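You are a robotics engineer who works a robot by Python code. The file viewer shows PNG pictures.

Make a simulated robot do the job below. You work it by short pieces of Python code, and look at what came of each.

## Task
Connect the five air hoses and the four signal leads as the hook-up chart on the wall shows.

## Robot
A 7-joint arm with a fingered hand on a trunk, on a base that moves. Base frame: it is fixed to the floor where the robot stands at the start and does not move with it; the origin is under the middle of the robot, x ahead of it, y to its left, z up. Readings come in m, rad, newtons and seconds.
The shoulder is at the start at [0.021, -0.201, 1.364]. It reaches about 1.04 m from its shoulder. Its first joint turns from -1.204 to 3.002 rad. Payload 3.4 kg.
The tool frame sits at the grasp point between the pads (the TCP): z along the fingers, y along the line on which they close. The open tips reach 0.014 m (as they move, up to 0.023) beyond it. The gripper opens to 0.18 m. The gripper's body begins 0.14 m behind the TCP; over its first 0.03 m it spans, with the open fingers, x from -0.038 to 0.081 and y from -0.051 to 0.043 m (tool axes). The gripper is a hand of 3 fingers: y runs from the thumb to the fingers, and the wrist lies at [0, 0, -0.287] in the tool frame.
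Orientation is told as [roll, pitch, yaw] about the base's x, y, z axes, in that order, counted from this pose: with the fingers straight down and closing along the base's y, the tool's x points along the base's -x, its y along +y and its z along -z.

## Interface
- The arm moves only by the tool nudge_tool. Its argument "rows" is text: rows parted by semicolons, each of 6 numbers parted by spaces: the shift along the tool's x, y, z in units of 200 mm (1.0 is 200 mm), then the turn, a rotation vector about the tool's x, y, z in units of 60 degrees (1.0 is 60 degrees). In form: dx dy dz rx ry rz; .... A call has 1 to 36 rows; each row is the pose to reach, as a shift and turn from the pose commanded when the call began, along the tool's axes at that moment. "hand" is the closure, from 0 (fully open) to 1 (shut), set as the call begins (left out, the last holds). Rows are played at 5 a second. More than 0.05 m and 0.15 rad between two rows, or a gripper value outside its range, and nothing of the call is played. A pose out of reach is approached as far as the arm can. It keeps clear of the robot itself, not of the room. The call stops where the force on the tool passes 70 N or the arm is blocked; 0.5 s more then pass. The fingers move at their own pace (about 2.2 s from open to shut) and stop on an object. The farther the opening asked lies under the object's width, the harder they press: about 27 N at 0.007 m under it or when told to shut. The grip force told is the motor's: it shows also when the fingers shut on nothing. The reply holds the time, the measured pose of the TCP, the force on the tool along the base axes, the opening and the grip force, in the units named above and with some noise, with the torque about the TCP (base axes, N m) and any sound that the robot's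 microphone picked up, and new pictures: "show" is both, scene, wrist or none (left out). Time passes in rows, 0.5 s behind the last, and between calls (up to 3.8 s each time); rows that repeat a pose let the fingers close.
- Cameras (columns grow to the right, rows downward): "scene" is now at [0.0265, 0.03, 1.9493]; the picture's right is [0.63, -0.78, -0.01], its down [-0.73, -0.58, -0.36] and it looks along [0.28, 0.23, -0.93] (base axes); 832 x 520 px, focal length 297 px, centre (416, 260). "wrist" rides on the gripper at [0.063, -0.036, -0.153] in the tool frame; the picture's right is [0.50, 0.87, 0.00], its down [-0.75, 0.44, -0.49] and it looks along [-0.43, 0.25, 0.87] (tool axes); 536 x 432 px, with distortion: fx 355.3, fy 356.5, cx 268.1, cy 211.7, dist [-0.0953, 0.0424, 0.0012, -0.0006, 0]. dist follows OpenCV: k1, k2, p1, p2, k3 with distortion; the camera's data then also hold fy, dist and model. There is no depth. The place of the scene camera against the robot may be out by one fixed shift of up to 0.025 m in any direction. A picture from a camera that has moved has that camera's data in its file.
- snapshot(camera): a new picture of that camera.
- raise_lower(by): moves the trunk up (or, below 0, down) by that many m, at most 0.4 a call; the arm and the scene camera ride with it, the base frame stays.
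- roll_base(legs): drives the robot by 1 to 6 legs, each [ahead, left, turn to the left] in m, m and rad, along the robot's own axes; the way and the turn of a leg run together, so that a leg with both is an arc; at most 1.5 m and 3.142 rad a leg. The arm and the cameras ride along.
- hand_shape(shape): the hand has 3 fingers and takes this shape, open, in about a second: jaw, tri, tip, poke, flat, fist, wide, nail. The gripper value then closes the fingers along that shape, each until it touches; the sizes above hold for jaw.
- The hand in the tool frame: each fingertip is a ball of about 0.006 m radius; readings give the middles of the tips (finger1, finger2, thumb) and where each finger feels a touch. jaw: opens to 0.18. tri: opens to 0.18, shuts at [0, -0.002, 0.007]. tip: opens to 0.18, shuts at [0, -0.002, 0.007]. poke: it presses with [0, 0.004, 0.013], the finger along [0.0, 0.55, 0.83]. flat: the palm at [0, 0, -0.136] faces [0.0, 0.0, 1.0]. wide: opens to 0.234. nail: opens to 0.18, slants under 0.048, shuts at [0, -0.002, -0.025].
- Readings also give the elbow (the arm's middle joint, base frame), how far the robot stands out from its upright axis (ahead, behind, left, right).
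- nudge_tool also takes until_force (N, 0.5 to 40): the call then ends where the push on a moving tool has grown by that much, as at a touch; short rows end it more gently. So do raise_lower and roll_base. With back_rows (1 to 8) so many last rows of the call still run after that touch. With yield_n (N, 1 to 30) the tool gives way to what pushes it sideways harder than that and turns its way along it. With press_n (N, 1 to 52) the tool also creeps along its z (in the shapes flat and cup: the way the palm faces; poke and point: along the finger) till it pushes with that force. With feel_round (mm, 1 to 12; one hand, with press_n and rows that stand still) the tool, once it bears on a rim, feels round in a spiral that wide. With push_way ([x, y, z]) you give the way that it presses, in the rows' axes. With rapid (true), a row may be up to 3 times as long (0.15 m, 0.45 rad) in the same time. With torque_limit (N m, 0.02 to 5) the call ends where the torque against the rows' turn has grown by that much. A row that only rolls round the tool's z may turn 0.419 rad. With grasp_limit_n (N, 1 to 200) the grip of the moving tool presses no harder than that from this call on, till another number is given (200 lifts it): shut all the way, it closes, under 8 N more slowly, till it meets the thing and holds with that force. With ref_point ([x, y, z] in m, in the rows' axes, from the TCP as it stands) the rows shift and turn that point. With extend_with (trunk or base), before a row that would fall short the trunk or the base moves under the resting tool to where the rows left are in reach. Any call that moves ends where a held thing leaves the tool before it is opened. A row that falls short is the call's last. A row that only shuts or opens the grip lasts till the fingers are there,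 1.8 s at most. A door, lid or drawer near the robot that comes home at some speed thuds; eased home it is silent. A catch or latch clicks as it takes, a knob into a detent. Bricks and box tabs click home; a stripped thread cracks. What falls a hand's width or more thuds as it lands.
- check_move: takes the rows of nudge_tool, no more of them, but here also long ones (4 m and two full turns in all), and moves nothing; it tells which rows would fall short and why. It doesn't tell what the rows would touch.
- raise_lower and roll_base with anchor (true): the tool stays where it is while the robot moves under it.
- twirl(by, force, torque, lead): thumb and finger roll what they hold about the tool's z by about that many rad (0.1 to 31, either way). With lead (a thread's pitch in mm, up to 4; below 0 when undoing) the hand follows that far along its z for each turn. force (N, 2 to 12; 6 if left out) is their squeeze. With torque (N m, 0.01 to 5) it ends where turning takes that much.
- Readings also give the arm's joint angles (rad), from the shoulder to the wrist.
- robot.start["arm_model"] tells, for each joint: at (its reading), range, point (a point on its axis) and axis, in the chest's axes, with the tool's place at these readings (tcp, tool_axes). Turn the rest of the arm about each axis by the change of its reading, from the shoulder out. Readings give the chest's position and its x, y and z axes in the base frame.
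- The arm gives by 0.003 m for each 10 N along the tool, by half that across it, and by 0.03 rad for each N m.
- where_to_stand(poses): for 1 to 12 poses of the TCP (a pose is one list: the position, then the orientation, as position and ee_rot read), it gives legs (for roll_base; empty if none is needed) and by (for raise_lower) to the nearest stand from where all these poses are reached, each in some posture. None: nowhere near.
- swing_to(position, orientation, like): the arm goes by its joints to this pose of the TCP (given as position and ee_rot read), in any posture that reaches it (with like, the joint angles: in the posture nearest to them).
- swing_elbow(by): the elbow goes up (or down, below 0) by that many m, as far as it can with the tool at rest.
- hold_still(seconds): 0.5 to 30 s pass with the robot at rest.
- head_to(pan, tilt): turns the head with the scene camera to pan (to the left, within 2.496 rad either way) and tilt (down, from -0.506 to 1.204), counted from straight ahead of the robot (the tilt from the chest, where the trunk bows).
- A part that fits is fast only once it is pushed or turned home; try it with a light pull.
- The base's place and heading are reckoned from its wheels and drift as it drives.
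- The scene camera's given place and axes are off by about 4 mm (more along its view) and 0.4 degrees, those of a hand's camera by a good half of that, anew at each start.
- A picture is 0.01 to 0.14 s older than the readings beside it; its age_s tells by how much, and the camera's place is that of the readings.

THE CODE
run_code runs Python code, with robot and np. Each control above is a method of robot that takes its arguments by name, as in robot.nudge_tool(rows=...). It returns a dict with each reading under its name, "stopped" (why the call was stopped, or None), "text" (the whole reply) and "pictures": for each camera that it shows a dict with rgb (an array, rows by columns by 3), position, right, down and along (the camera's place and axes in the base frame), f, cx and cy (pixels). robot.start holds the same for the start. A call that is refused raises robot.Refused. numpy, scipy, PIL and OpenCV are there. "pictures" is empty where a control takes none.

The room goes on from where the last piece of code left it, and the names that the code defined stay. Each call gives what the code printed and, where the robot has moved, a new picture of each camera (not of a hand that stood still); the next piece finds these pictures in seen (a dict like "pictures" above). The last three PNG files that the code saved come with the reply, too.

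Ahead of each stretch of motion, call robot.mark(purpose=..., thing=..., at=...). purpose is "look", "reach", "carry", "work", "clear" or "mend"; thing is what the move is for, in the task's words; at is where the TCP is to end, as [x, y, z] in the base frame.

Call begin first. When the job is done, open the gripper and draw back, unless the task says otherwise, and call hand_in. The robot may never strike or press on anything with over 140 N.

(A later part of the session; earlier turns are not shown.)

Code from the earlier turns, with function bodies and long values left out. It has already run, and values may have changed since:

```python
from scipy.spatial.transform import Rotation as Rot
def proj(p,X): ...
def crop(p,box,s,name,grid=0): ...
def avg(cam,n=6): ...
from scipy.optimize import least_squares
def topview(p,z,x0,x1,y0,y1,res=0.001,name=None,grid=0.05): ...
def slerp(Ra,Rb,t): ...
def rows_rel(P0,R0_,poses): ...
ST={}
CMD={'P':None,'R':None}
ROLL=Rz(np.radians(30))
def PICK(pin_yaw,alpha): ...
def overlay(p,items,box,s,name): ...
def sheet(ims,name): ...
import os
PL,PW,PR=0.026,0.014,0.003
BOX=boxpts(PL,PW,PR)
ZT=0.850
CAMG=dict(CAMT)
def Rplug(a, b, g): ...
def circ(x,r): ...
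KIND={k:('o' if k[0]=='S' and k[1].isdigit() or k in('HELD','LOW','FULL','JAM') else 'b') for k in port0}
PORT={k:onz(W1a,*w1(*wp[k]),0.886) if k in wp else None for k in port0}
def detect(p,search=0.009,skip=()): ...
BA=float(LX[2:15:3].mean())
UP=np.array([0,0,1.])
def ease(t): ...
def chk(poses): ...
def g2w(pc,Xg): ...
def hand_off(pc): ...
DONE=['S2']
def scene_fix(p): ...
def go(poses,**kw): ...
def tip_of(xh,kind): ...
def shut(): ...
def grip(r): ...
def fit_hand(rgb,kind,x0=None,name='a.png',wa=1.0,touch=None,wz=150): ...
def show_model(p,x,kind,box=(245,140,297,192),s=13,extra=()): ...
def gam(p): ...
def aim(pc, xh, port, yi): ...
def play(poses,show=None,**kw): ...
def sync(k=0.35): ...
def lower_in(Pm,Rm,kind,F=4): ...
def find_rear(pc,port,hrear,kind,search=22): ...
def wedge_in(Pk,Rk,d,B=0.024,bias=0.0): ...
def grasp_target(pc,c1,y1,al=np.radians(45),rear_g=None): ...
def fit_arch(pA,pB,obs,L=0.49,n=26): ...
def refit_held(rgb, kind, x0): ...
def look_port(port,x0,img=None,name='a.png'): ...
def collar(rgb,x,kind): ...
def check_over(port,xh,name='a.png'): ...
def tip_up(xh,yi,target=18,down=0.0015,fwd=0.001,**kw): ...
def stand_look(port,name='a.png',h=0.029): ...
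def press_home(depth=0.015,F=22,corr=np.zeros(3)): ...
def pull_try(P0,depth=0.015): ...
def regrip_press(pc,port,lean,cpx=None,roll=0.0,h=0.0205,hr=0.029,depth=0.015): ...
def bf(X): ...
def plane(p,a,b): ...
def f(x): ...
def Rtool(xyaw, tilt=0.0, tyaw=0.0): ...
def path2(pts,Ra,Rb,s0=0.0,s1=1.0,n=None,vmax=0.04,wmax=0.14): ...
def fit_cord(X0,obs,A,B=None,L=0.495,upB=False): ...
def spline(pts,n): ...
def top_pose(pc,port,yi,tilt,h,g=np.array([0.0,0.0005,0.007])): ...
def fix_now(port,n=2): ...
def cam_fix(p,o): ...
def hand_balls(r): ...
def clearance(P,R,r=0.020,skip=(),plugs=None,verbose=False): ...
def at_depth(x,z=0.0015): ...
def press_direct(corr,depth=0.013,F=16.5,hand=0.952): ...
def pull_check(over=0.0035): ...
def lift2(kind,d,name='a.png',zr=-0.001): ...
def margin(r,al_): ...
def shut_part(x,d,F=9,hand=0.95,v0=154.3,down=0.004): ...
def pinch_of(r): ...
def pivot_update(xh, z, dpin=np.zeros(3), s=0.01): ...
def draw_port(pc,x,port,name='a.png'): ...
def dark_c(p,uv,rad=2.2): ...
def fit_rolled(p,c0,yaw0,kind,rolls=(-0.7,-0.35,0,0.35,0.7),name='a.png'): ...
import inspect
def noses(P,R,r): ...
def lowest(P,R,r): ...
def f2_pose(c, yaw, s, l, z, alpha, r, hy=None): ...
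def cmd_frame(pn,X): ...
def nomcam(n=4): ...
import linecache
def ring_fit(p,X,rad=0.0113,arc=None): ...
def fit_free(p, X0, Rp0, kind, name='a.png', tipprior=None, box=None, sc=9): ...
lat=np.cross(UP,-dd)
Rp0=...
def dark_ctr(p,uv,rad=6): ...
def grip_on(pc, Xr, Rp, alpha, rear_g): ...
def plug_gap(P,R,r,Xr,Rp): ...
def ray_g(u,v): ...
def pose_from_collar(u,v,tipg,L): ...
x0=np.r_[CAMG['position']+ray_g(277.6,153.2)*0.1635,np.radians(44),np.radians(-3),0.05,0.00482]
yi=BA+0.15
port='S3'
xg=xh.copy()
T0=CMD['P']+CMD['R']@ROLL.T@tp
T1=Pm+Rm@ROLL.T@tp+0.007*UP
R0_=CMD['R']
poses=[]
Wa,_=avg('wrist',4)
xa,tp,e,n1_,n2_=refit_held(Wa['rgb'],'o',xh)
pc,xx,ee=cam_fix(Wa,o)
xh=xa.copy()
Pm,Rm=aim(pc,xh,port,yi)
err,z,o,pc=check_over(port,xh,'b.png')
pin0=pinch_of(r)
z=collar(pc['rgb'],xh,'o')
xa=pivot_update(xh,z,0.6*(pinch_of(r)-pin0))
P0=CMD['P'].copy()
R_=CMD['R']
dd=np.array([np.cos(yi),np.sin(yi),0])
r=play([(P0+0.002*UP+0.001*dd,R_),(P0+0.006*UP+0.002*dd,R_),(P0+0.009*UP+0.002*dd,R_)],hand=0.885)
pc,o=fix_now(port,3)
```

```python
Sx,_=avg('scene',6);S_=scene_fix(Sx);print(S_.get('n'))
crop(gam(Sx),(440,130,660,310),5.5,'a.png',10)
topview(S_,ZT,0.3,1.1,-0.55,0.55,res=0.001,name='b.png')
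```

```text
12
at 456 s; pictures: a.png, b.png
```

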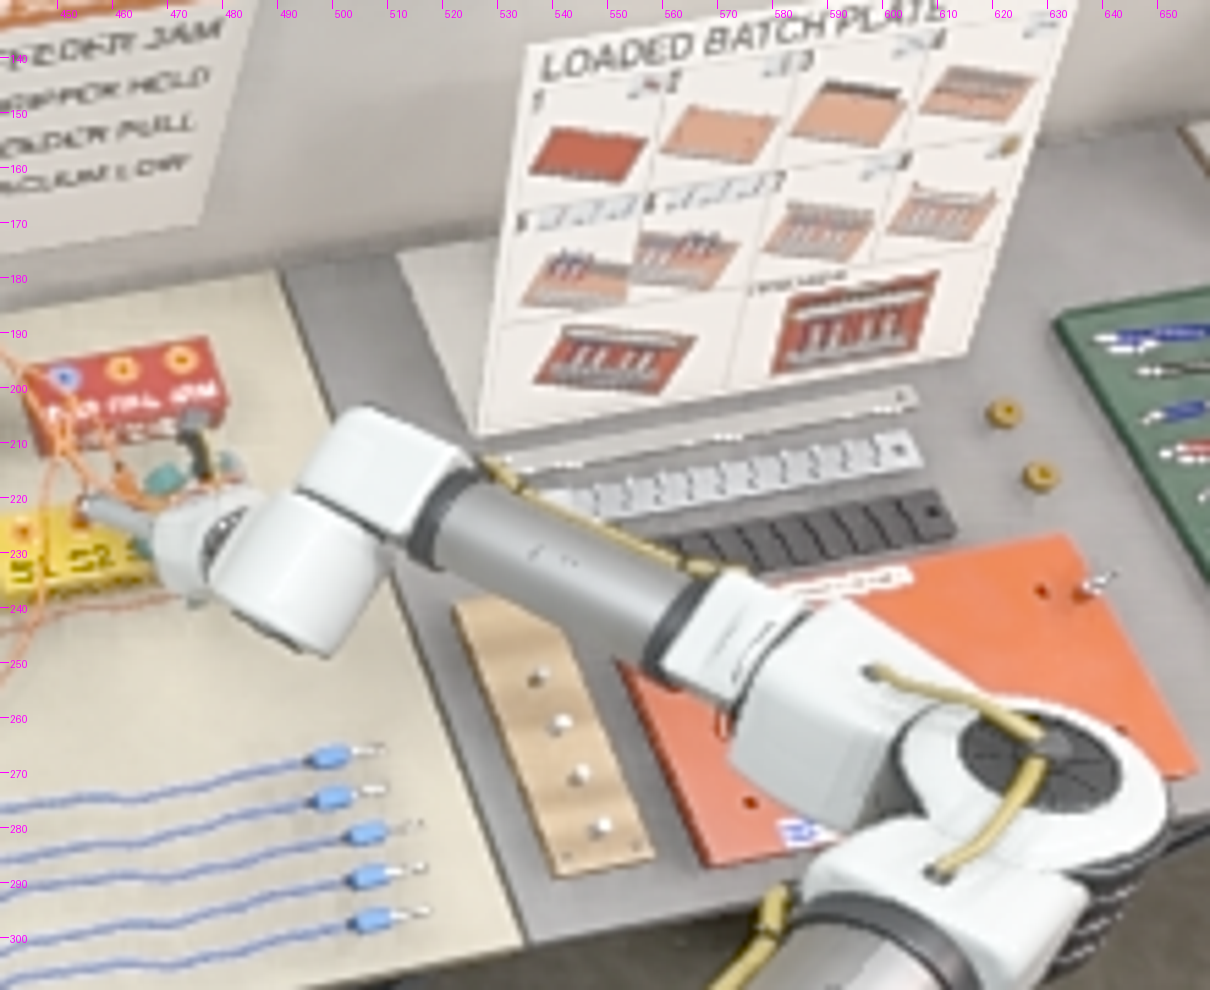

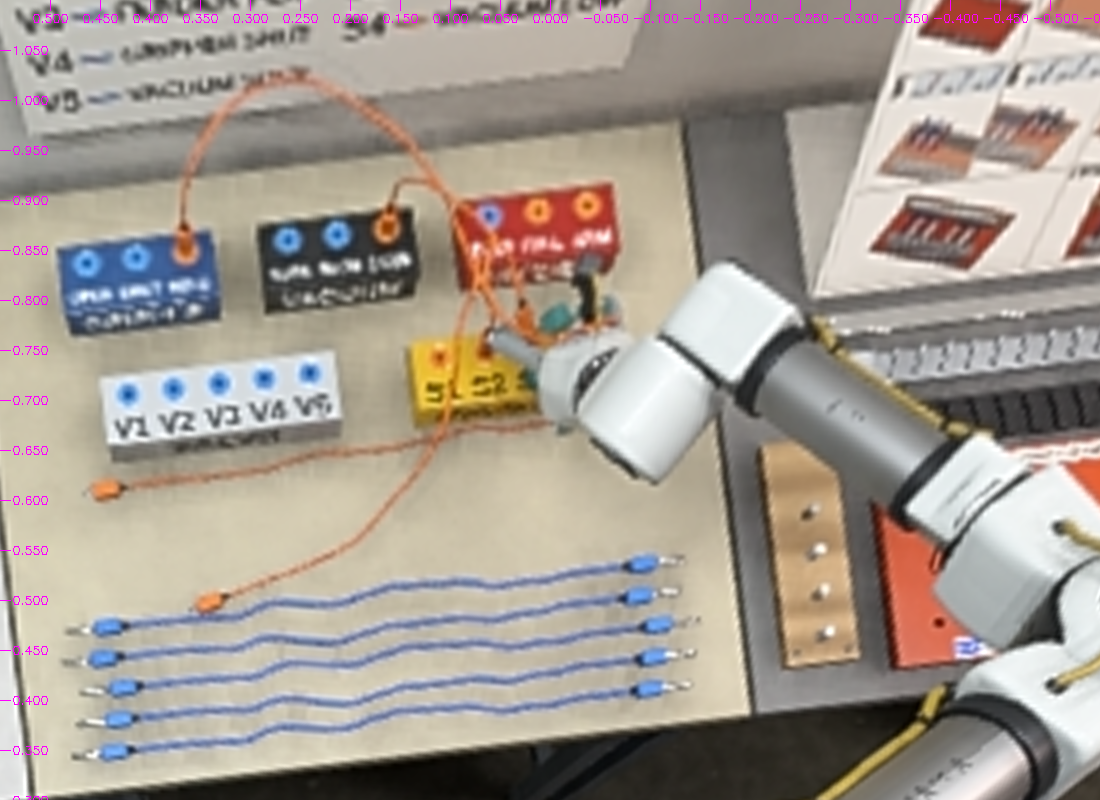

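```python
def HT(h,tau):
    # hand with the camera side toward heading h, leaned by tau (above 0: fingers point along h)
    hd=np.array([np.cos(h),np.sin(h),0]);z=np.sin(tau)*hd-np.cos(tau)*UP;x=np.cos(tau)*hd+np.sin(tau)*UP
    return np.stack([x,np.cross(z,x),z],1)@ROLL
def ht_of(R):
    G=R@ROLL.T;y=G[:,1];hd=np.cross(UP,y)*1.0;hd/=np.linalg.norm(hd)
    return float(np.arctan2(hd[1],hd[0])),float(np.arctan2(G[:,2]@hd,-G[2,2]))
print(ht_of(HT(0.3,0.5)),ht_of(CMD['R']),np.abs(HT(-1.45+np.pi,-np.radians(45))-PICK(-1.45,np.radians(45))).max())
def turn_path(pts,Ra,hb,tb,n,hs=(0,1),ts=(0,1),Rb=None,ref=np.zeros(3),ha=None):
    # spline of the G-frame point ref, heading and lean eased apart so the hand never rolls sideways
    h0,t0=ht_of(Ra)
    if ha is not None: h0=h0+2*np.pi*round((ha-h0)/2/np.pi)
    Ea=HT(h0,t0).T@Ra;Eb=np.eye(3) if Rb is None else HT(hb,tb).T@Rb
    out=[]
    for t,p in zip(np.linspace(0,1,n+1)[1:],spline(pts,n)):
        f=lambda ab:ease(float(np.clip((t-ab[0])/(ab[1]-ab[0]),0,1)))
        R_=HT(h0+(hb-h0)*f(hs),t0+(tb-t0)*f(ts))@slerp(Ea,Eb,f((min(hs[0],ts[0]),max(hs[1],ts[1]))))
        out.append((p-R_@ROLL.T@ref,R_))
    return out
def steps(poses):
    ps=[(CMD['P'],CMD['R'])]+list(poses)
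    return round(max(np.linalg.norm(b[0]-a[0]) for a,b in zip(ps[:-1],ps[1:])),3),round(max(Rot.from_matrix(b[1]@a[1].T).magnitude() for a,b in zip(ps[:-1],ps[1:])),3)
STK=np.array([0.055,0,-0.165]);S0=CMD['P']+CMD['R']@ROLL.T@STK;print(S0)
poses=turn_path([S0,S0+[0.003,-0.01,0.035],[0.69,-0.05,1.135],[0.71,-0.085,1.11],[0.715,-0.09,1.04]],CMD['R'],1.69,np.radians(-58),26,hs=(0.3,1),ts=(0.1,1),ref=STK)
print(steps(poses),chk(poses))
for P,R in poses[::2]: print(P.round(3),clearance(P,R,0.017),round(float(np.linalg.norm(P+R@ROLL.T@STK-PORT['LOW']-0.034*UP)),3))
```

```text
(0.30000000000000004, 0.5) (0.27377438102727875, 0.6921873329118897) 1.6653345369377348e-16
[0.6546 0.0266 1.0762]
(np.float64(0.024), 0.137) every row is in reach
[0.719 0.03  0.918] (0.0017, 'f2 thimble / block') 0.282
[0.717 0.028 0.929] (0.0102, 'th thimble / S2 collar') 0.289
[0.705 0.02  0.939] (0.0227, 'th thimble / S2 collar') 0.299
[0.69  0.006 0.949] (0.0379, 'f2 thimble / block') 0.31
[ 0.672 -0.017  0.958] (0.0558, 'f2 nose / block') 0.322
[ 0.656 -0.049  0.965] (0.0678, 'f1 nose / block') 0.332
[ 0.645 -0.092  0.972] (0.0861, 'th thimble / block') 0.339
[ 0.642 -0.14   0.977] (0.1155, 'th thimble / block') 0.342
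[ 0.65  -0.186  0.981] (0.1476, 'th thimble / block') 0.34
[ 0.667 -0.221  0.986] (0.1659, 'th mid / block') 0.333
[ 0.689 -0.243  0.99 ] (0.1541, 'camera / block') 0.325
[ 0.712 -0.254  0.995] (0.1374, 'camera / block') 0.317
[ 0.729 -0.258  0.998] (0.125, 'camera / block') 0.312
at 456 s; pictures: scene, wrist
```

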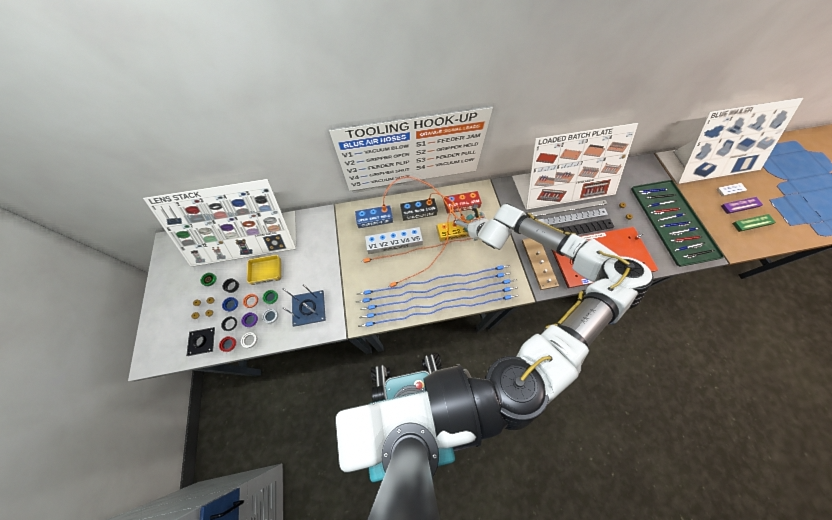

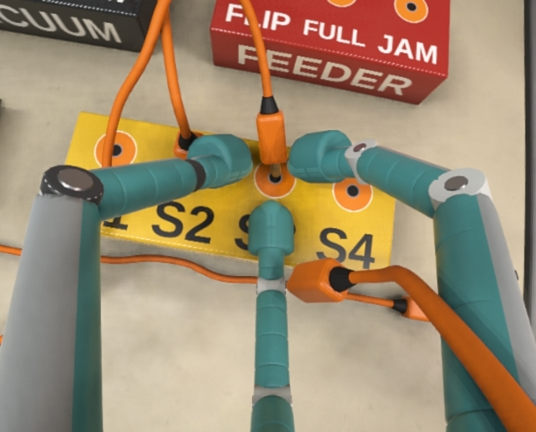

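```python
poses=turn_path([S0,S0+[0.004,-0.006,0.032],[0.705,-0.03,1.125],[0.725,-0.065,1.095],[0.725,-0.08,1.01]],CMD['R'],1.66,np.radians(-58),26,hs=(0.3,1),ts=(0.1,1),ref=STK)
print(steps(poses),chk(poses))
for P,R in poses[::4]+poses[-1:]: print(P.round(3),clearance(P,R,0.017),round(float(np.linalg.norm(P+R@ROLL.T@STK-PORT['LOW']-0.034*UP)),3))
robot.mark(purpose='mend',thing='S4 signal lead hooked on the wrist camera',at=poses[-1][0].tolist())
r=go(poses,until_force=5);grip(r)
Sx,_=avg('scene',4);crop(gam(Sx),(400,150,560,290),7.5,'a.png',10)
```

```text
(np.float64(0.023), 0.135) every row is in reach
[0.719 0.031 0.919] (0.0019, 'f2 thimble / block') 0.282
[0.707 0.022 0.94 ] (0.0212, 'th thimble / S2 collar') 0.298
[ 0.686 -0.013  0.954] (0.0463, 'f2 nose / block') 0.31
[ 0.668 -0.083  0.955] (0.0593, 'th thimble / block') 0.314
[ 0.665 -0.171  0.954] (0.1157, 'th thimble / block') 0.308
[ 0.698 -0.229  0.961] (0.1225, 'camera / block') 0.297
[ 0.735 -0.247  0.968] (0.0937, 'camera / block') 0.288
[ 0.74  -0.248  0.969] (0.0897, 'camera / block') 0.287
grip [0.2, 0.0, 0.1] 0.0216 0.0 tips [[8.8, 13.3, 7.6], [-17.0, 1.0, 7.7], [8.1, -14.5, 7.3]] touch [] None None
at 470 s; pictures: scene, wrist, a.png
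```

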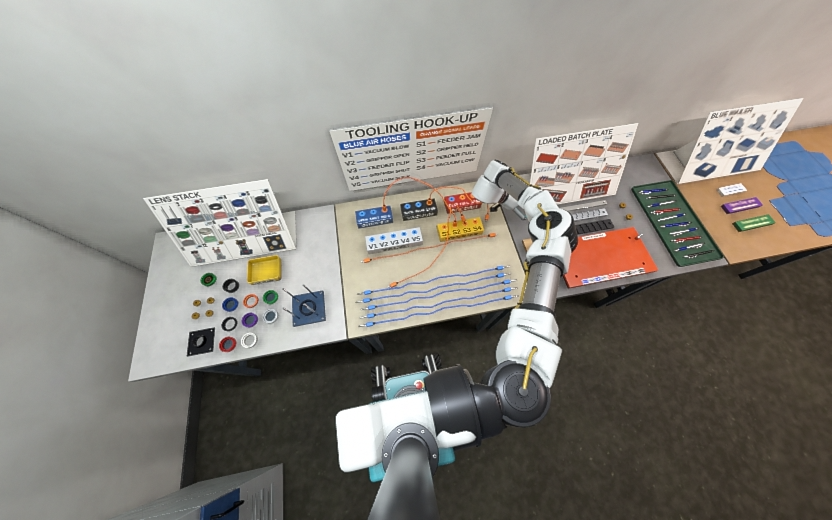

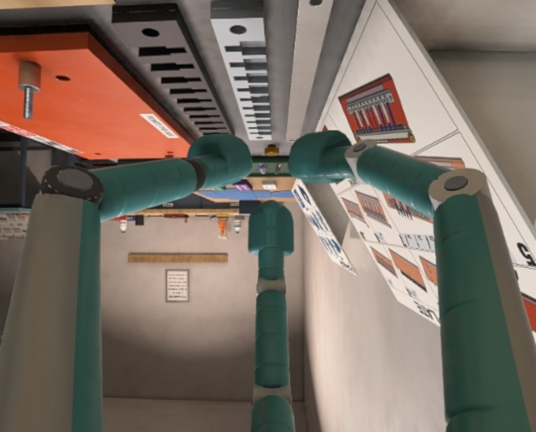

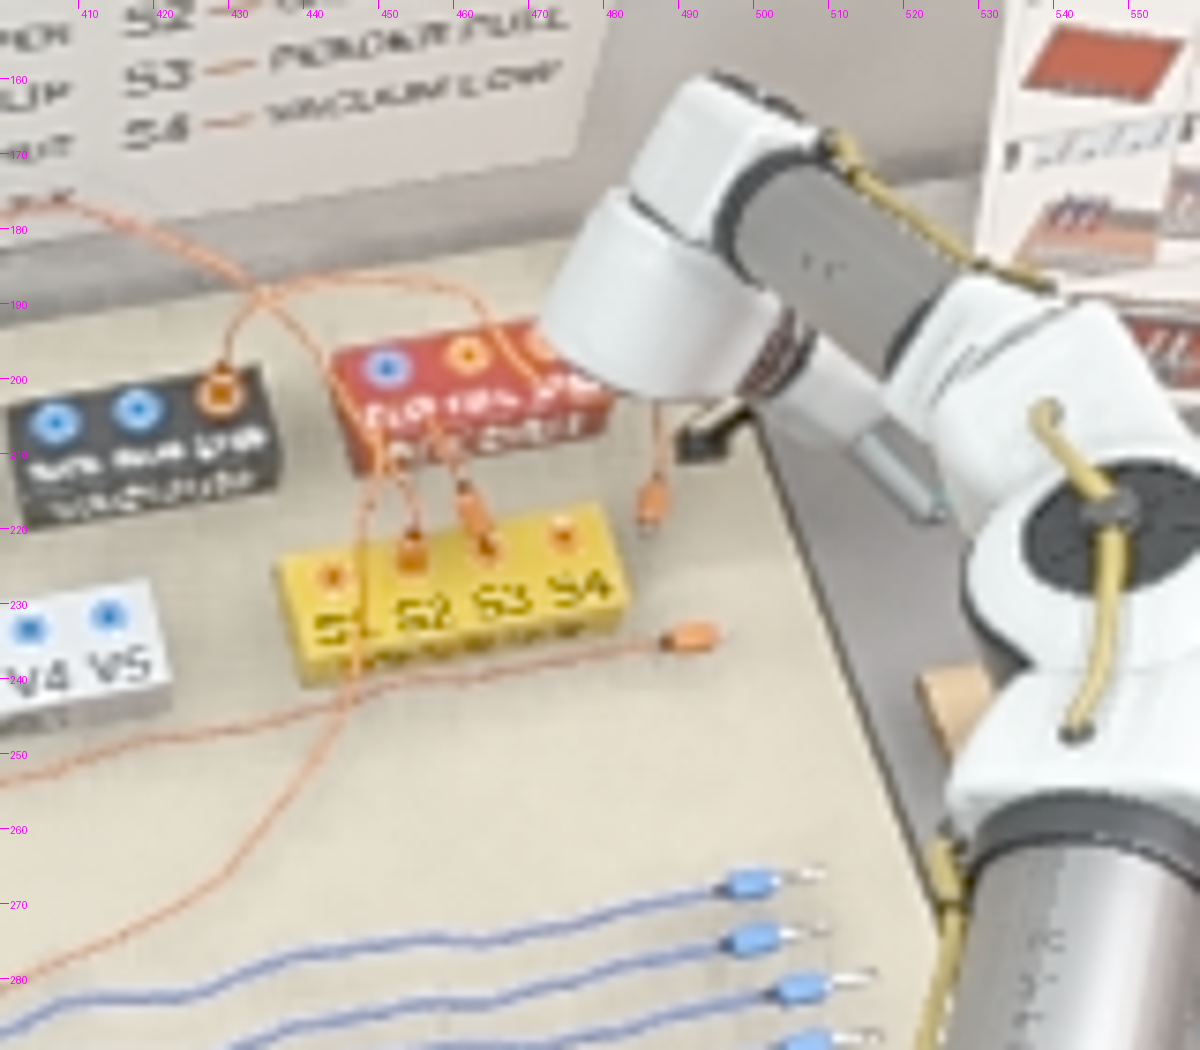

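```python
t_=np.radians(58);hd=0.36;dd=np.array([np.cos(hd),np.sin(hd),0]);axp=-(np.sin(t_)*dd+np.cos(t_)*UP)
Xr=PORT['S3']-0.036*axp-0.0005*UP;print(Xr-PORT['S3'])
for tau in (-10,-14,-18,-22):
    R_=HT(hd,np.radians(tau));P=Xr-R_@ROLL.T@np.array([0.009,0.0012,0.0])
    r_=robot.check_move(rows=rows_rel(CMD['P'],CMD['R'],[(np.array([0.68,-0.05,1.0]),HT(0.8,-0.2)),(P+0.03*UP,R_),(P,R_)]))
    print(tau,P,r_['text'].split('\n')[0][:260])
print(ST['r']['joint angles'] if 'joint angles' in ST['r'] else ST['r'].keys())
```

```text
[0.0286 0.0108 0.0186]
-10 [0.7487 0.0381 0.9119] every row is in reach
-14 [0.7488 0.0382 0.9125] every row is in reach
-18 [0.749  0.0382 0.9131] would fall short: row 2, 3 (row 2: joint 4 at its end (1 is at the shoulder); short by 0.015 m and 0.052 rad; the last pose is in reach with the trunk moved by -0.05 m; with extend_with the robot looks for a place from which the rows are in reach)
-22 [0.7492 0.0383 0.9137] would fall short: row 2, 3 (row 2: joint 4 at its end (1 is at the shoulder); short by 0.031 m and 0.122 rad; the last pose is in reach with the trunk moved by -0.15 m; with extend_with the robot looks for a place from which the rows are in reach)
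[1.536, 0.684, -2.149, 0.867, -2.194, 1.433, -2.147]
at 470 s; pictures: scene, wrist
```

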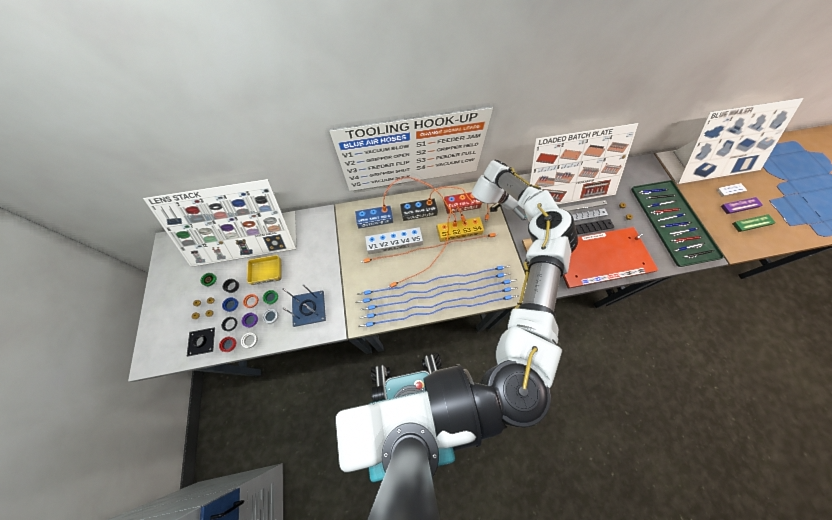

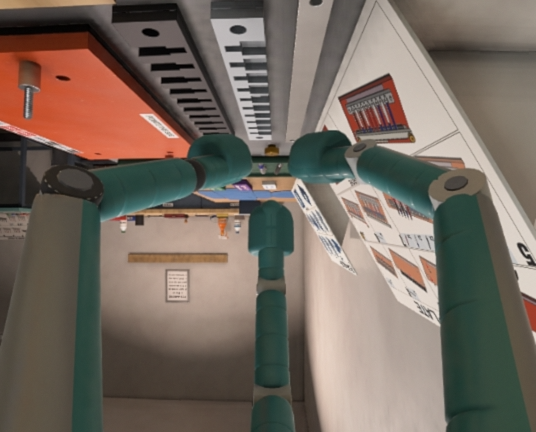

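```python
Rb=HT(hd,np.radians(-9));Pb=Xr-Rb@ROLL.T@np.array([0.009,0.0012,0.0])+0.028*UP-0.006*dd
poses=turn_path([CMD['P'],CMD['P']+[-0.015,0.008,0.035],[0.68,-0.13,1.015],[0.705,-0.01,0.985],Pb],CMD['R'],hd,np.radians(-9),18,hs=(0.25,0.95),ts=(0.1,0.8))
print(steps(poses),chk(poses));print([(P+R@ROLL.T@CAMG['position']).round(2).tolist() for P,R in poses[::2]])
robot.mark(purpose='reach',thing='orange plug leaning in S3',at=Pb.tolist())
r=go(poses,hand=0.86);sync();grip(r)
Wa,_=avg('wrist',4);o=detect(Wa,skip=DONE+['S3']);pc,xx,ee=cam_fix(Wa,o);print(list(o),ee)
Sx,_=avg('scene',4);crop(gam(Sx),(400,150,560,290),7.5,'b.png',10)
lat=np.cross(UP,-dd);Rp0=np.stack([axp,lat,np.cross(axp,lat)],1)
overlay(gam(Wa),[('hull',proj(pc,Xr+(BOX+[PL/2,0,0])@Rp0.T),(0,255,0)),('hull',proj(pc,Xr+circ(0,0.00482)@Rp0.T),(0,255,255))],(220,120,320,220),8,'a.png')
```

```text
(np.float64(0.031), 0.158) every row is in reach
[[0.72, -0.08, 1.0], [0.71, -0.07, 1.03], [0.7, -0.05, 1.07], [0.7, -0.01, 1.09], [0.72, 0.02, 1.11], [0.75, 0.05, 1.12], [0.78, 0.05, 1.12], [0.81, 0.06, 1.1], [0.83, 0.06, 1.09]]
Traceback (most recent call last):
  File "code209", line 6, in <module>
    r=go(poses,hand=0.86);sync();grip(r)
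  File "code39", line 8, in go
    return play(poses,**kw)
  File "code54", line 5, in play
    r=upd(robot.nudge_tool(rows=rows,**kw))
          ~~~~~~~~~~~~~~~~^^^^^^^^^^^^^^^^
Refused: row 9 steps farther than a row can; nothing moved
at 470 s; pictures: scene, wrist
```

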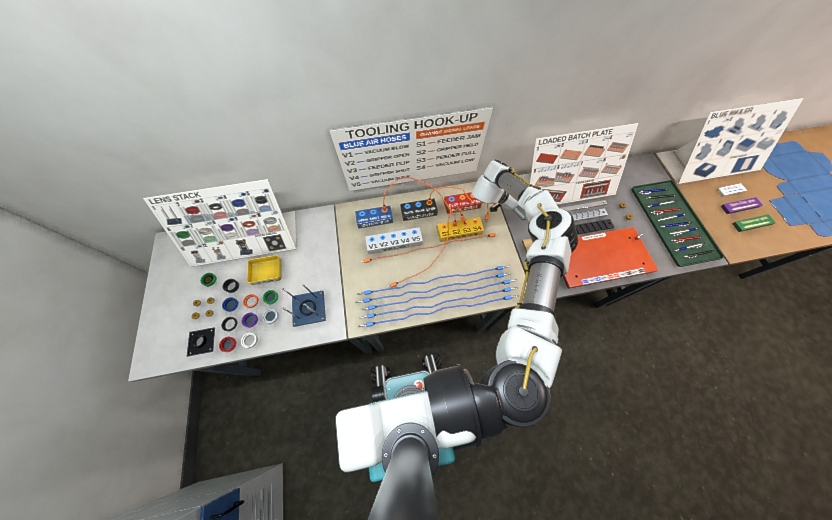

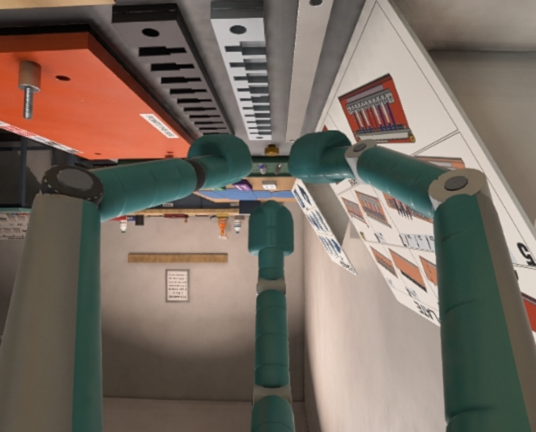

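```python
def auto_path(pts,hb,tb,hs=(0,1),ts=(0,1),Rb=None,ref=np.zeros(3),vmax=0.045,wmax=0.143,nmin=3,ha=None):
    for n in range(nmin,37):
        poses=turn_path(pts,CMD['R'],hb,tb,n,hs,ts,Rb,ref,ha);v,w=steps(poses)
        if v<=vmax and w<=wmax: return poses
    raise RuntimeError('too long %s %s'%(v,w))
poses=auto_path([CMD['P'],CMD['P']+[-0.015,0.008,0.035],[0.68,-0.13,1.015],[0.705,-0.01,0.985],Pb],hd,np.radians(-9),hs=(0.2,0.95),ts=(0.1,0.8))
r=go(poses,hand=0.86);sync();grip(r)
Wa,_=avg('wrist',4);o=detect(Wa,skip=DONE+['S3']);pc,xx,ee=cam_fix(Wa,o);print(list(o),ee)
Sx,_=avg('scene',4);crop(gam(Sx),(400,150,560,290),7.5,'b.png',10)
lat=np.cross(UP,-dd);Rp0=np.stack([axp,lat,np.cross(axp,lat)],1)
overlay(gam(Wa),[('hull',proj(pc,Xr+(BOX+[PL/2,0,0])@Rp0.T),(0,255,0)),('hull',proj(pc,Xr+circ(0,0.00482)@Rp0.T),(0,255,255))],(220,110,320,210),8,'a.png')
```

```text
grip [-0.6, 0.3, 0.1] 0.0256 0.0 tips [[9.8, 16.5, 6.6], [-20.0, 0.2, 7.8], [9.2, -16.2, 7.2]] touch [] None None
['S1'] 0.011766086592615466
at 475 s; pictures: scene, wrist, b.png, a.png
```

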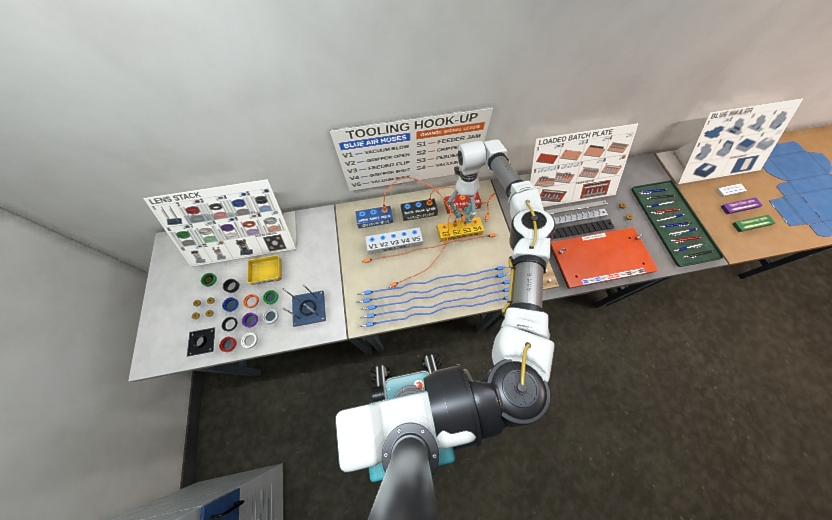

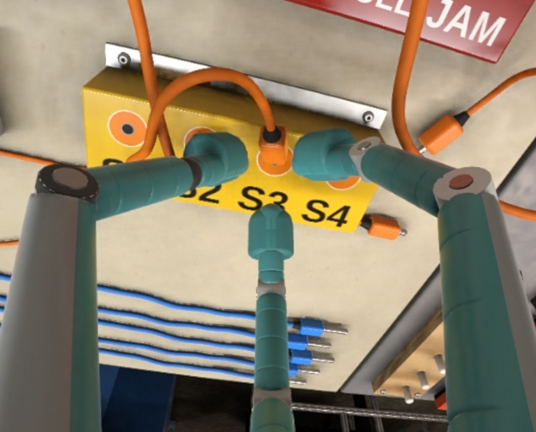

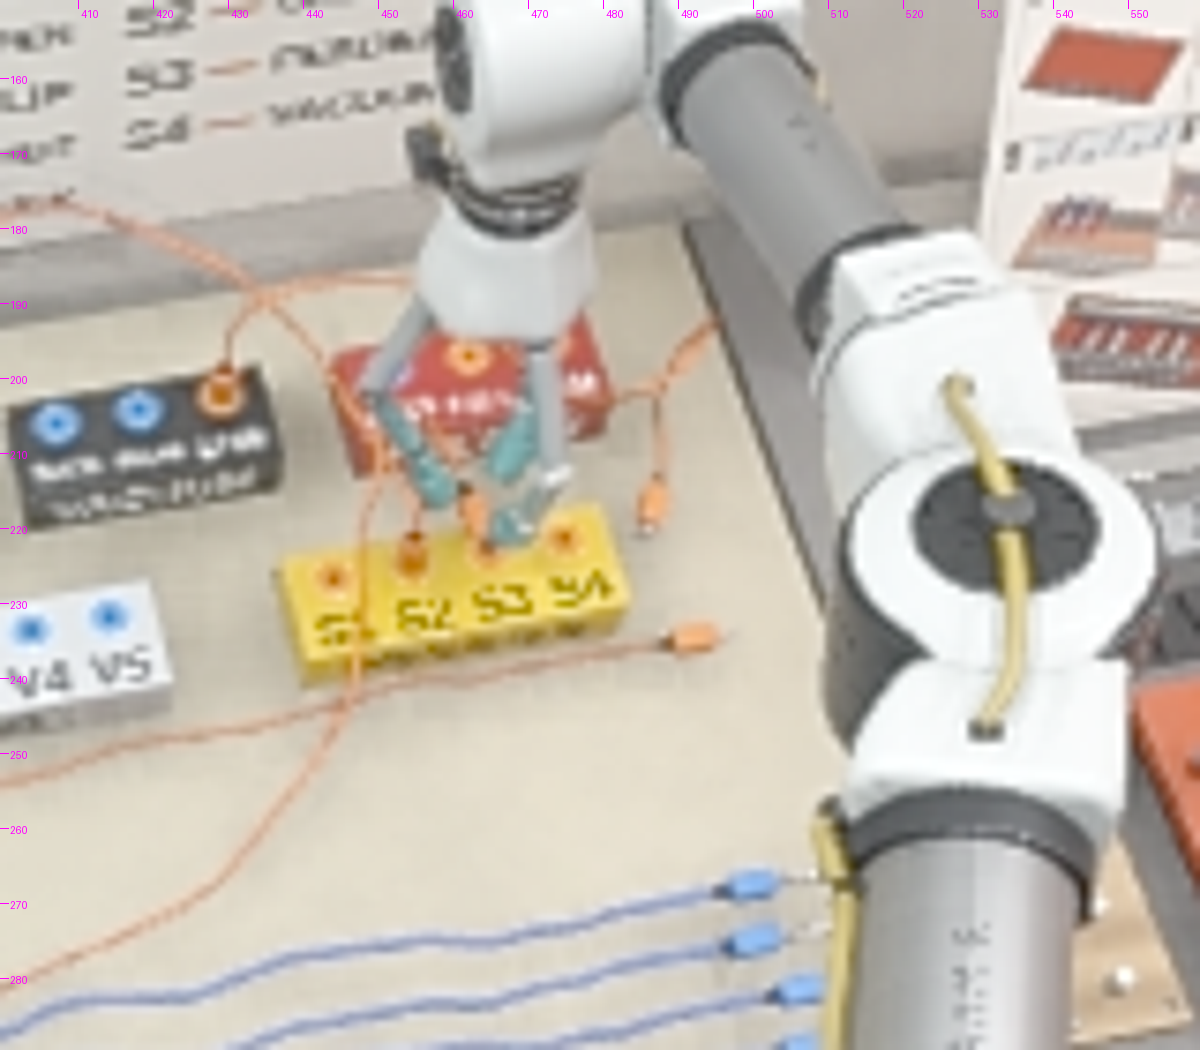

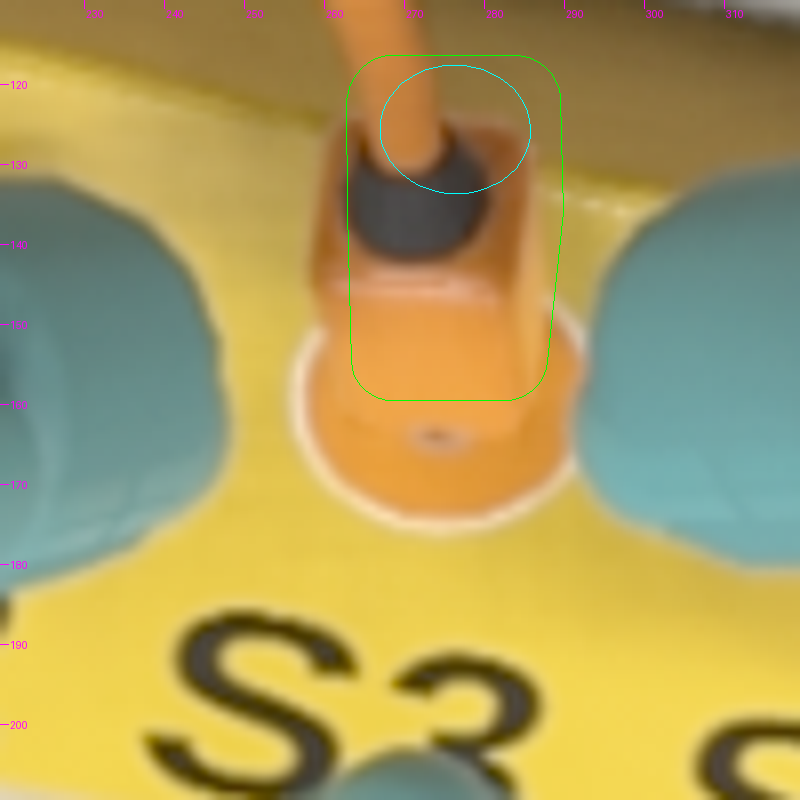

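```python
def leaning(pc,port,uv,name='a.png',dz=0.0015,roll=0.0,box=(236,116,306,204)):
    Pv,Gv=hand_off(pc);tipg=Gv.T@(PORT[port]-dz*UP-Pv)
    x=pose_from_collar(*uv,tipg,0.036)
    for _ in range(2):
        z=collar(pc['rgb'],x,KIND[port]);x=pose_from_collar(*(proj(CAMG,x[:3])[0]+z),tipg,0.036)
    x[5]=roll;Xr=g2w(pc,x[:3]);Rp=Gv@Rplug(*x[3:6])
    print('in hand',x[:3],np.degrees(x[3:6]).round(1),'rear',Xr-PORT[port],'lean',np.degrees(np.arccos(-Rp[2,0])).round(1),'dir',np.arctan2(-Rp[1,0],-Rp[0,0]).round(2))
    show_model(gam(pc),x,KIND[port],box=box,s=9,extra=[('pts',proj(pc,PORT[port]),(255,0,0))]).save(name);os.remove('t.png')
    return x,Xr,Rp
x,Xr,Rp=leaning(pc,'S3',(271.5,134.5),'b.png',roll=0.05)
lean=np.arccos(-Rp[2,0]);alp=lean-np.radians(13.5)
def rear_for(alpha,s,dn,pin=np.array([0.00585,0.0012,0.0062])):
    return pin-s*np.array([-np.sin(alpha),0,np.cos(alpha)])-dn*np.array([np.cos(alpha),0,np.sin(alpha)])
Pg,Rg=grip_on(pc,Xr,Rp,alp,rear_for(alp,0.0068,0.003))
poses=path2([CMD['P'],Pg+0.012*UP,Pg],CMD['R'],Rg,0,0.6,n=5)
print(np.degrees(alp),Pg-PORT['S3'],Rg[:,2],[ (clearance(P,R,0.0185)[0],plug_gap(P,R,0.0185,Xr,Rp)) for P,R in poses],chk(poses))
```

```text
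in hand [0.0185 0.0017 0.0235] [40.8  4.2  2.9] rear [0.0248 0.0122 0.0216] lean 50.1 dir 0.46
36.55383622059251 [0.0204 0.0088 0.0228] [-0.1796 -0.1641 -0.9702] [(0.0106, ('th nose', 0.0063)), (0.0079, ('th nose', 0.0025)), (0.0072, ('th nose', 0.001)), (0.0079, ('th thimble', 0.0003)), (0.007, ('th thimble', -0.0001))] every row is in reach
at 475 s; pictures: scene, wrist, b.png
```

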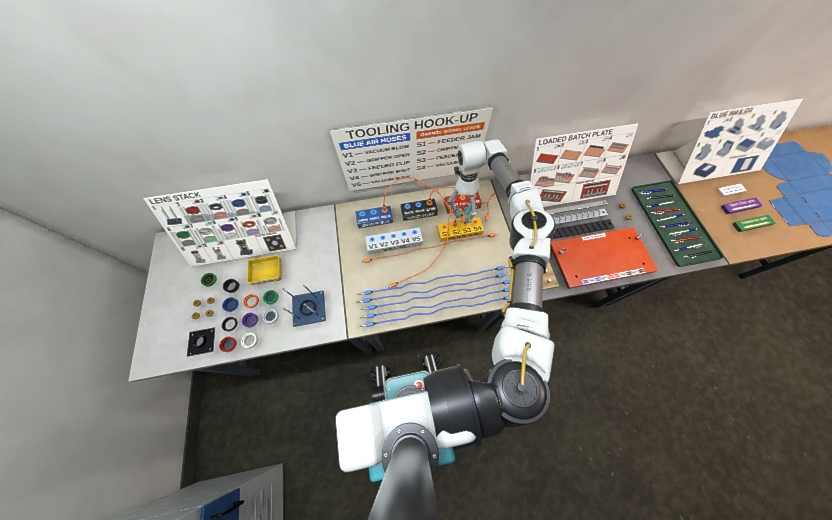

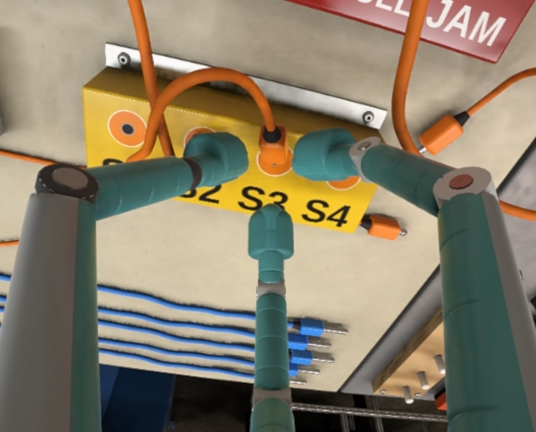

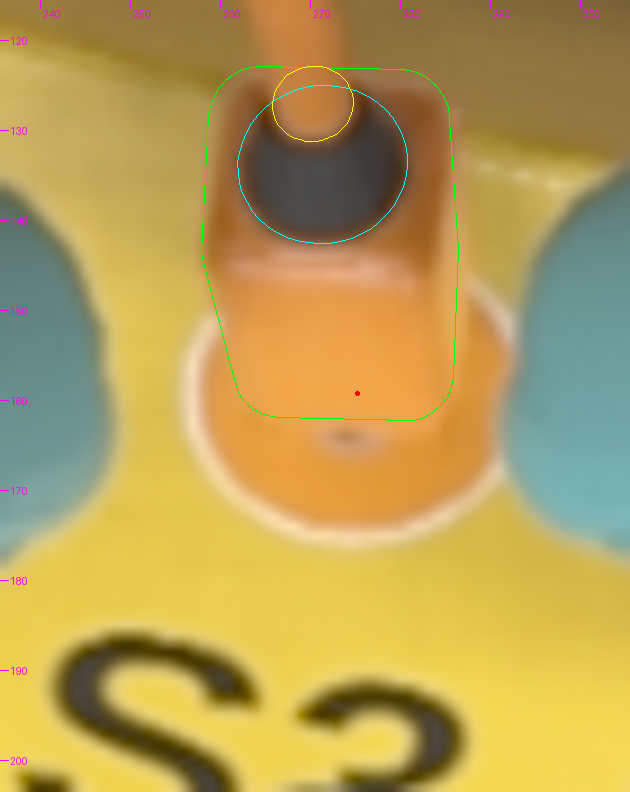

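```python
robot.mark(purpose='reach',thing='orange plug leaning in S3',at=Pg.tolist())
r=go(poses,until_force=4);grip(r)
Wa,_=avg('wrist',3);o=detect(Wa,skip=DONE+['S3']);pc,xx,ee=cam_fix(Wa,o);print(list(o),ee)
lean_,cpx,rad=find_rear(dict(pc,position=pc['position']-(Xr-PORT['S3'])*[1,1,0]),'S3',(Xr-PORT['S3'])[2],'o',14);print(cpx,proj(pc,Xr))
x,Xr2,Rp2=leaning(pc,'S3',cpx,'a.png',roll=0.05,box=(230,126,310,214))
```

```text
grip [0.1, -0.1, -0.5] 0.0256 0.1 tips [[9.8, 16.5, 6.6], [-20.0, 0.2, 7.8], [9.2, -16.2, 7.2]] touch [] None None
['S4'] 0.004997179299834897
[264. 174.] [[266.877  176.1149]]
in hand [ 0.0069 -0.0019 -0.0012] [38.   2.1  2.9] rear [0.0249 0.0136 0.0207] lean 51.9 dir 0.5
at 477 s; pictures: scene, wrist, a.png
```

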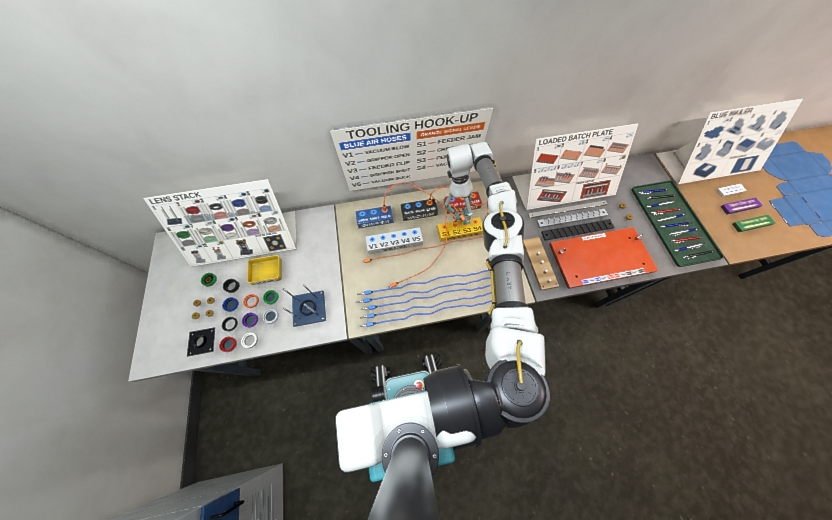

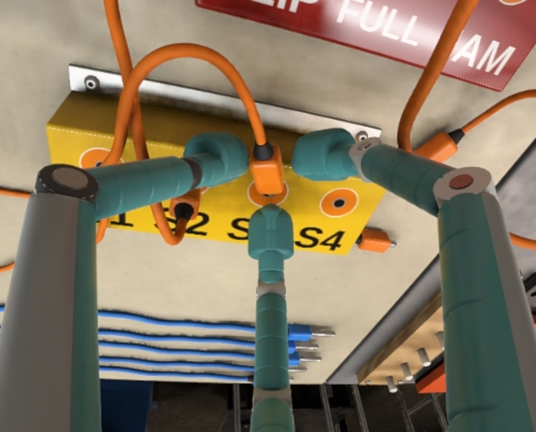

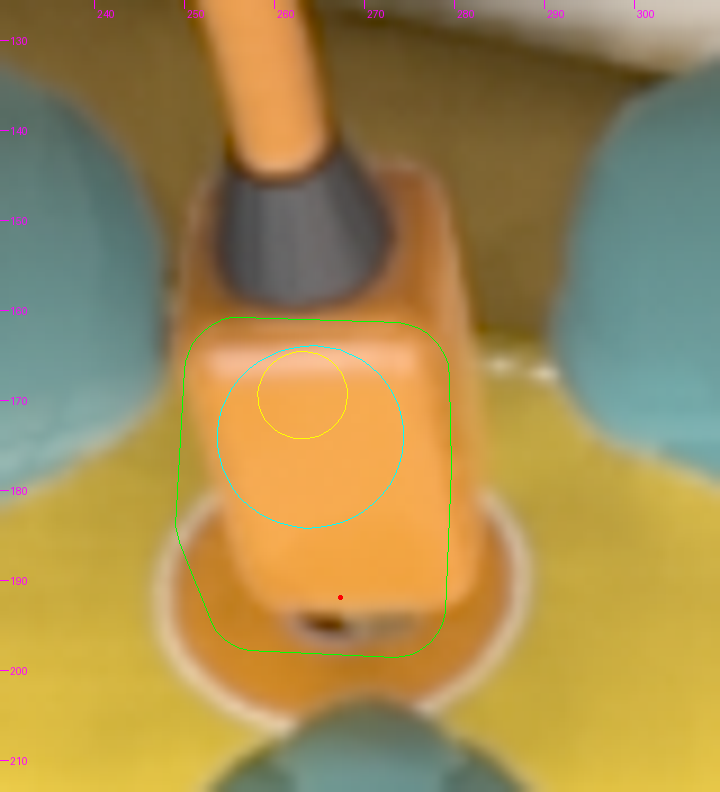

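```python
Pv,Gv=hand_off(pc)
x0=np.r_[CAMG['position']+ray_g(263.3,152.0)*0.168,np.radians(55),np.radians(9),0.0,0.00482]
x,tp,e,a_,b_=fit_hand(Wa['rgb'],'o',x0,'a.png',wa=0.3,wz=60);print(x[:3],np.degrees(x[3:6]),e,a_,b_,'tip',g2w(pc,tp)-PORT['S3'],'rear',g2w(pc,x[:3])-PORT['S3'])
Xr=g2w(pc,x[:3]);Rp=Gv@Rplug(*x[3:6]);print('lowest',(Xr+(BOX+[PL/2,0,0])@Rp.T)[:,2].min()-0.8917,np.degrees(np.arccos(-Rp[2,0])))
```

```text
[ 0.0198 -0.002  -0.0081] [62.3999  8.3049 -4.6073] 0.2654808922680445 59 32 tip [0.008  0.0009 0.0162] rear [0.0378 0.0193 0.0244]
lowest 0.012067217009405162 76.84060391443006
at 477 s; pictures: a.png
```

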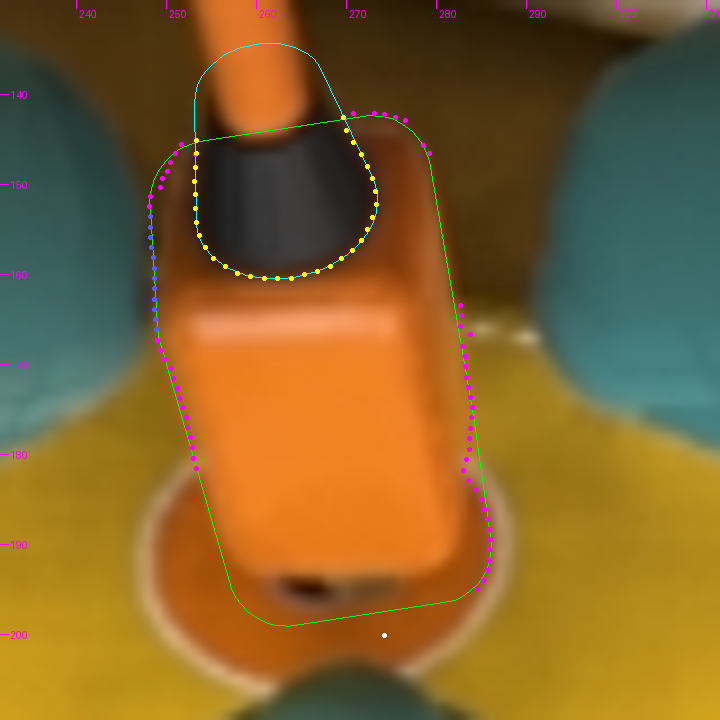

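```python
B0=BOX+[PL/2,0,0]
def f(y):
    Rg_=Rplug(y[3],y[4],y[5]);pts=y[:3]+B0@Rg_.T;uv=proj(CAMG,pts)
    low=((Gv@pts.T).T+Pv)[:,2].min()-0.8917
    ft=proj(CAMG,y[:3]+Rg_@[PL-0.0006,0,0.0064])[0]
    return np.r_[proj(CAMG,y[:3])[0]-[263.3,152.2],ft-[269.0,193.4],low/0.0005,(y[5]-0.05)/0.05]
y=least_squares(f,np.r_[x0[:3],np.radians(55),0.15,0.05],x_scale=[1e-3]*3+[.03]*3).x;x=np.r_[y,0.00482]
Xr=g2w(pc,x[:3]);Rp=Gv@Rplug(*x[3:6]);print(x[:3],np.degrees(x[3:6]),'rear',Xr-PORT['S3'],'tip',g2w(pc,tip_of(x,'o'))-PORT['S3'],np.degrees(np.arccos(-Rp[2,0])))
show_model(gam(pc),x,'o',box=(230,126,310,214),s=9).save('a.png');os.remove('t.png')
```

```text
[ 0.0158 -0.0022  0.0037] [59.3243  6.7991  2.8648] rear [0.0319 0.0161 0.0139] tip [ 0.0022 -0.0015  0.0038] 73.6244165592202
at 477 s; pictures: a.png
```

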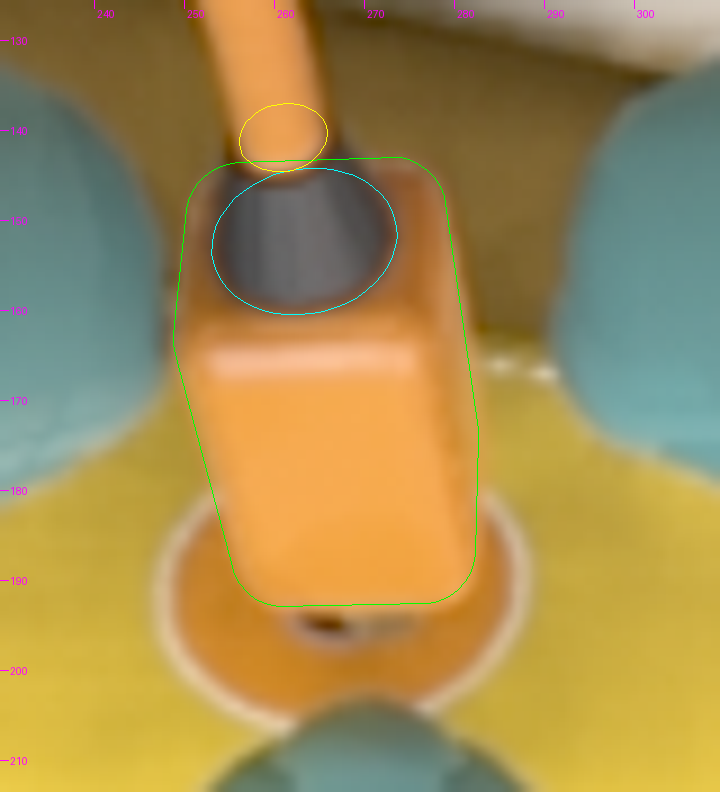

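```python
a_=Rplug(*x[3:6])[:,0];n_=-Rplug(*x[3:6])[:,2]
want=x[:3]+0.0065*a_-0.001*n_;sh=Gv@(want-np.array([0.00585,0.0012,0.0062]));print(sh)
P1=CMD['P']+sh;R_=CMD['R'];print(clearance(P1,R_,0.0185),chk([(P1,R_)]))
r=play([(CMD['P']+0.6*sh,R_),(P1,R_)])
Wa,_=avg('wrist',2);a=crop(gam(Wa),(230,126,310,214),7,'t.png',10)
r=play([(P1,R_)]*3,hand=0.955,grasp_limit_n=11);grip(r);print(margin(r,np.radians(55)))
Wb,_=avg('wrist',3);b=crop(gam(Wb),(230,126,310,214),7,'t.png',10);sheet([a,b],'a.png');os.remove('t.png')
```

```text
[ 0.0025  0.0038 -0.001 ]
(0.0071, 'th nose / block') every row is in reach
grip [-0.4, -0.6, 0.5] 0.0116 7.5 tips [[2.5, 11.4, 6.6], [-3.1, -1.1, 5.3], [6.0, -8.9, 5.6]] touch [[3.1, 8.1, 7.5], [-0.8, 1.4, 11.0], [4.6, -5.5, 5.2]] None None
-1.2
at 480 s; pictures: scene, wrist, a.png
```

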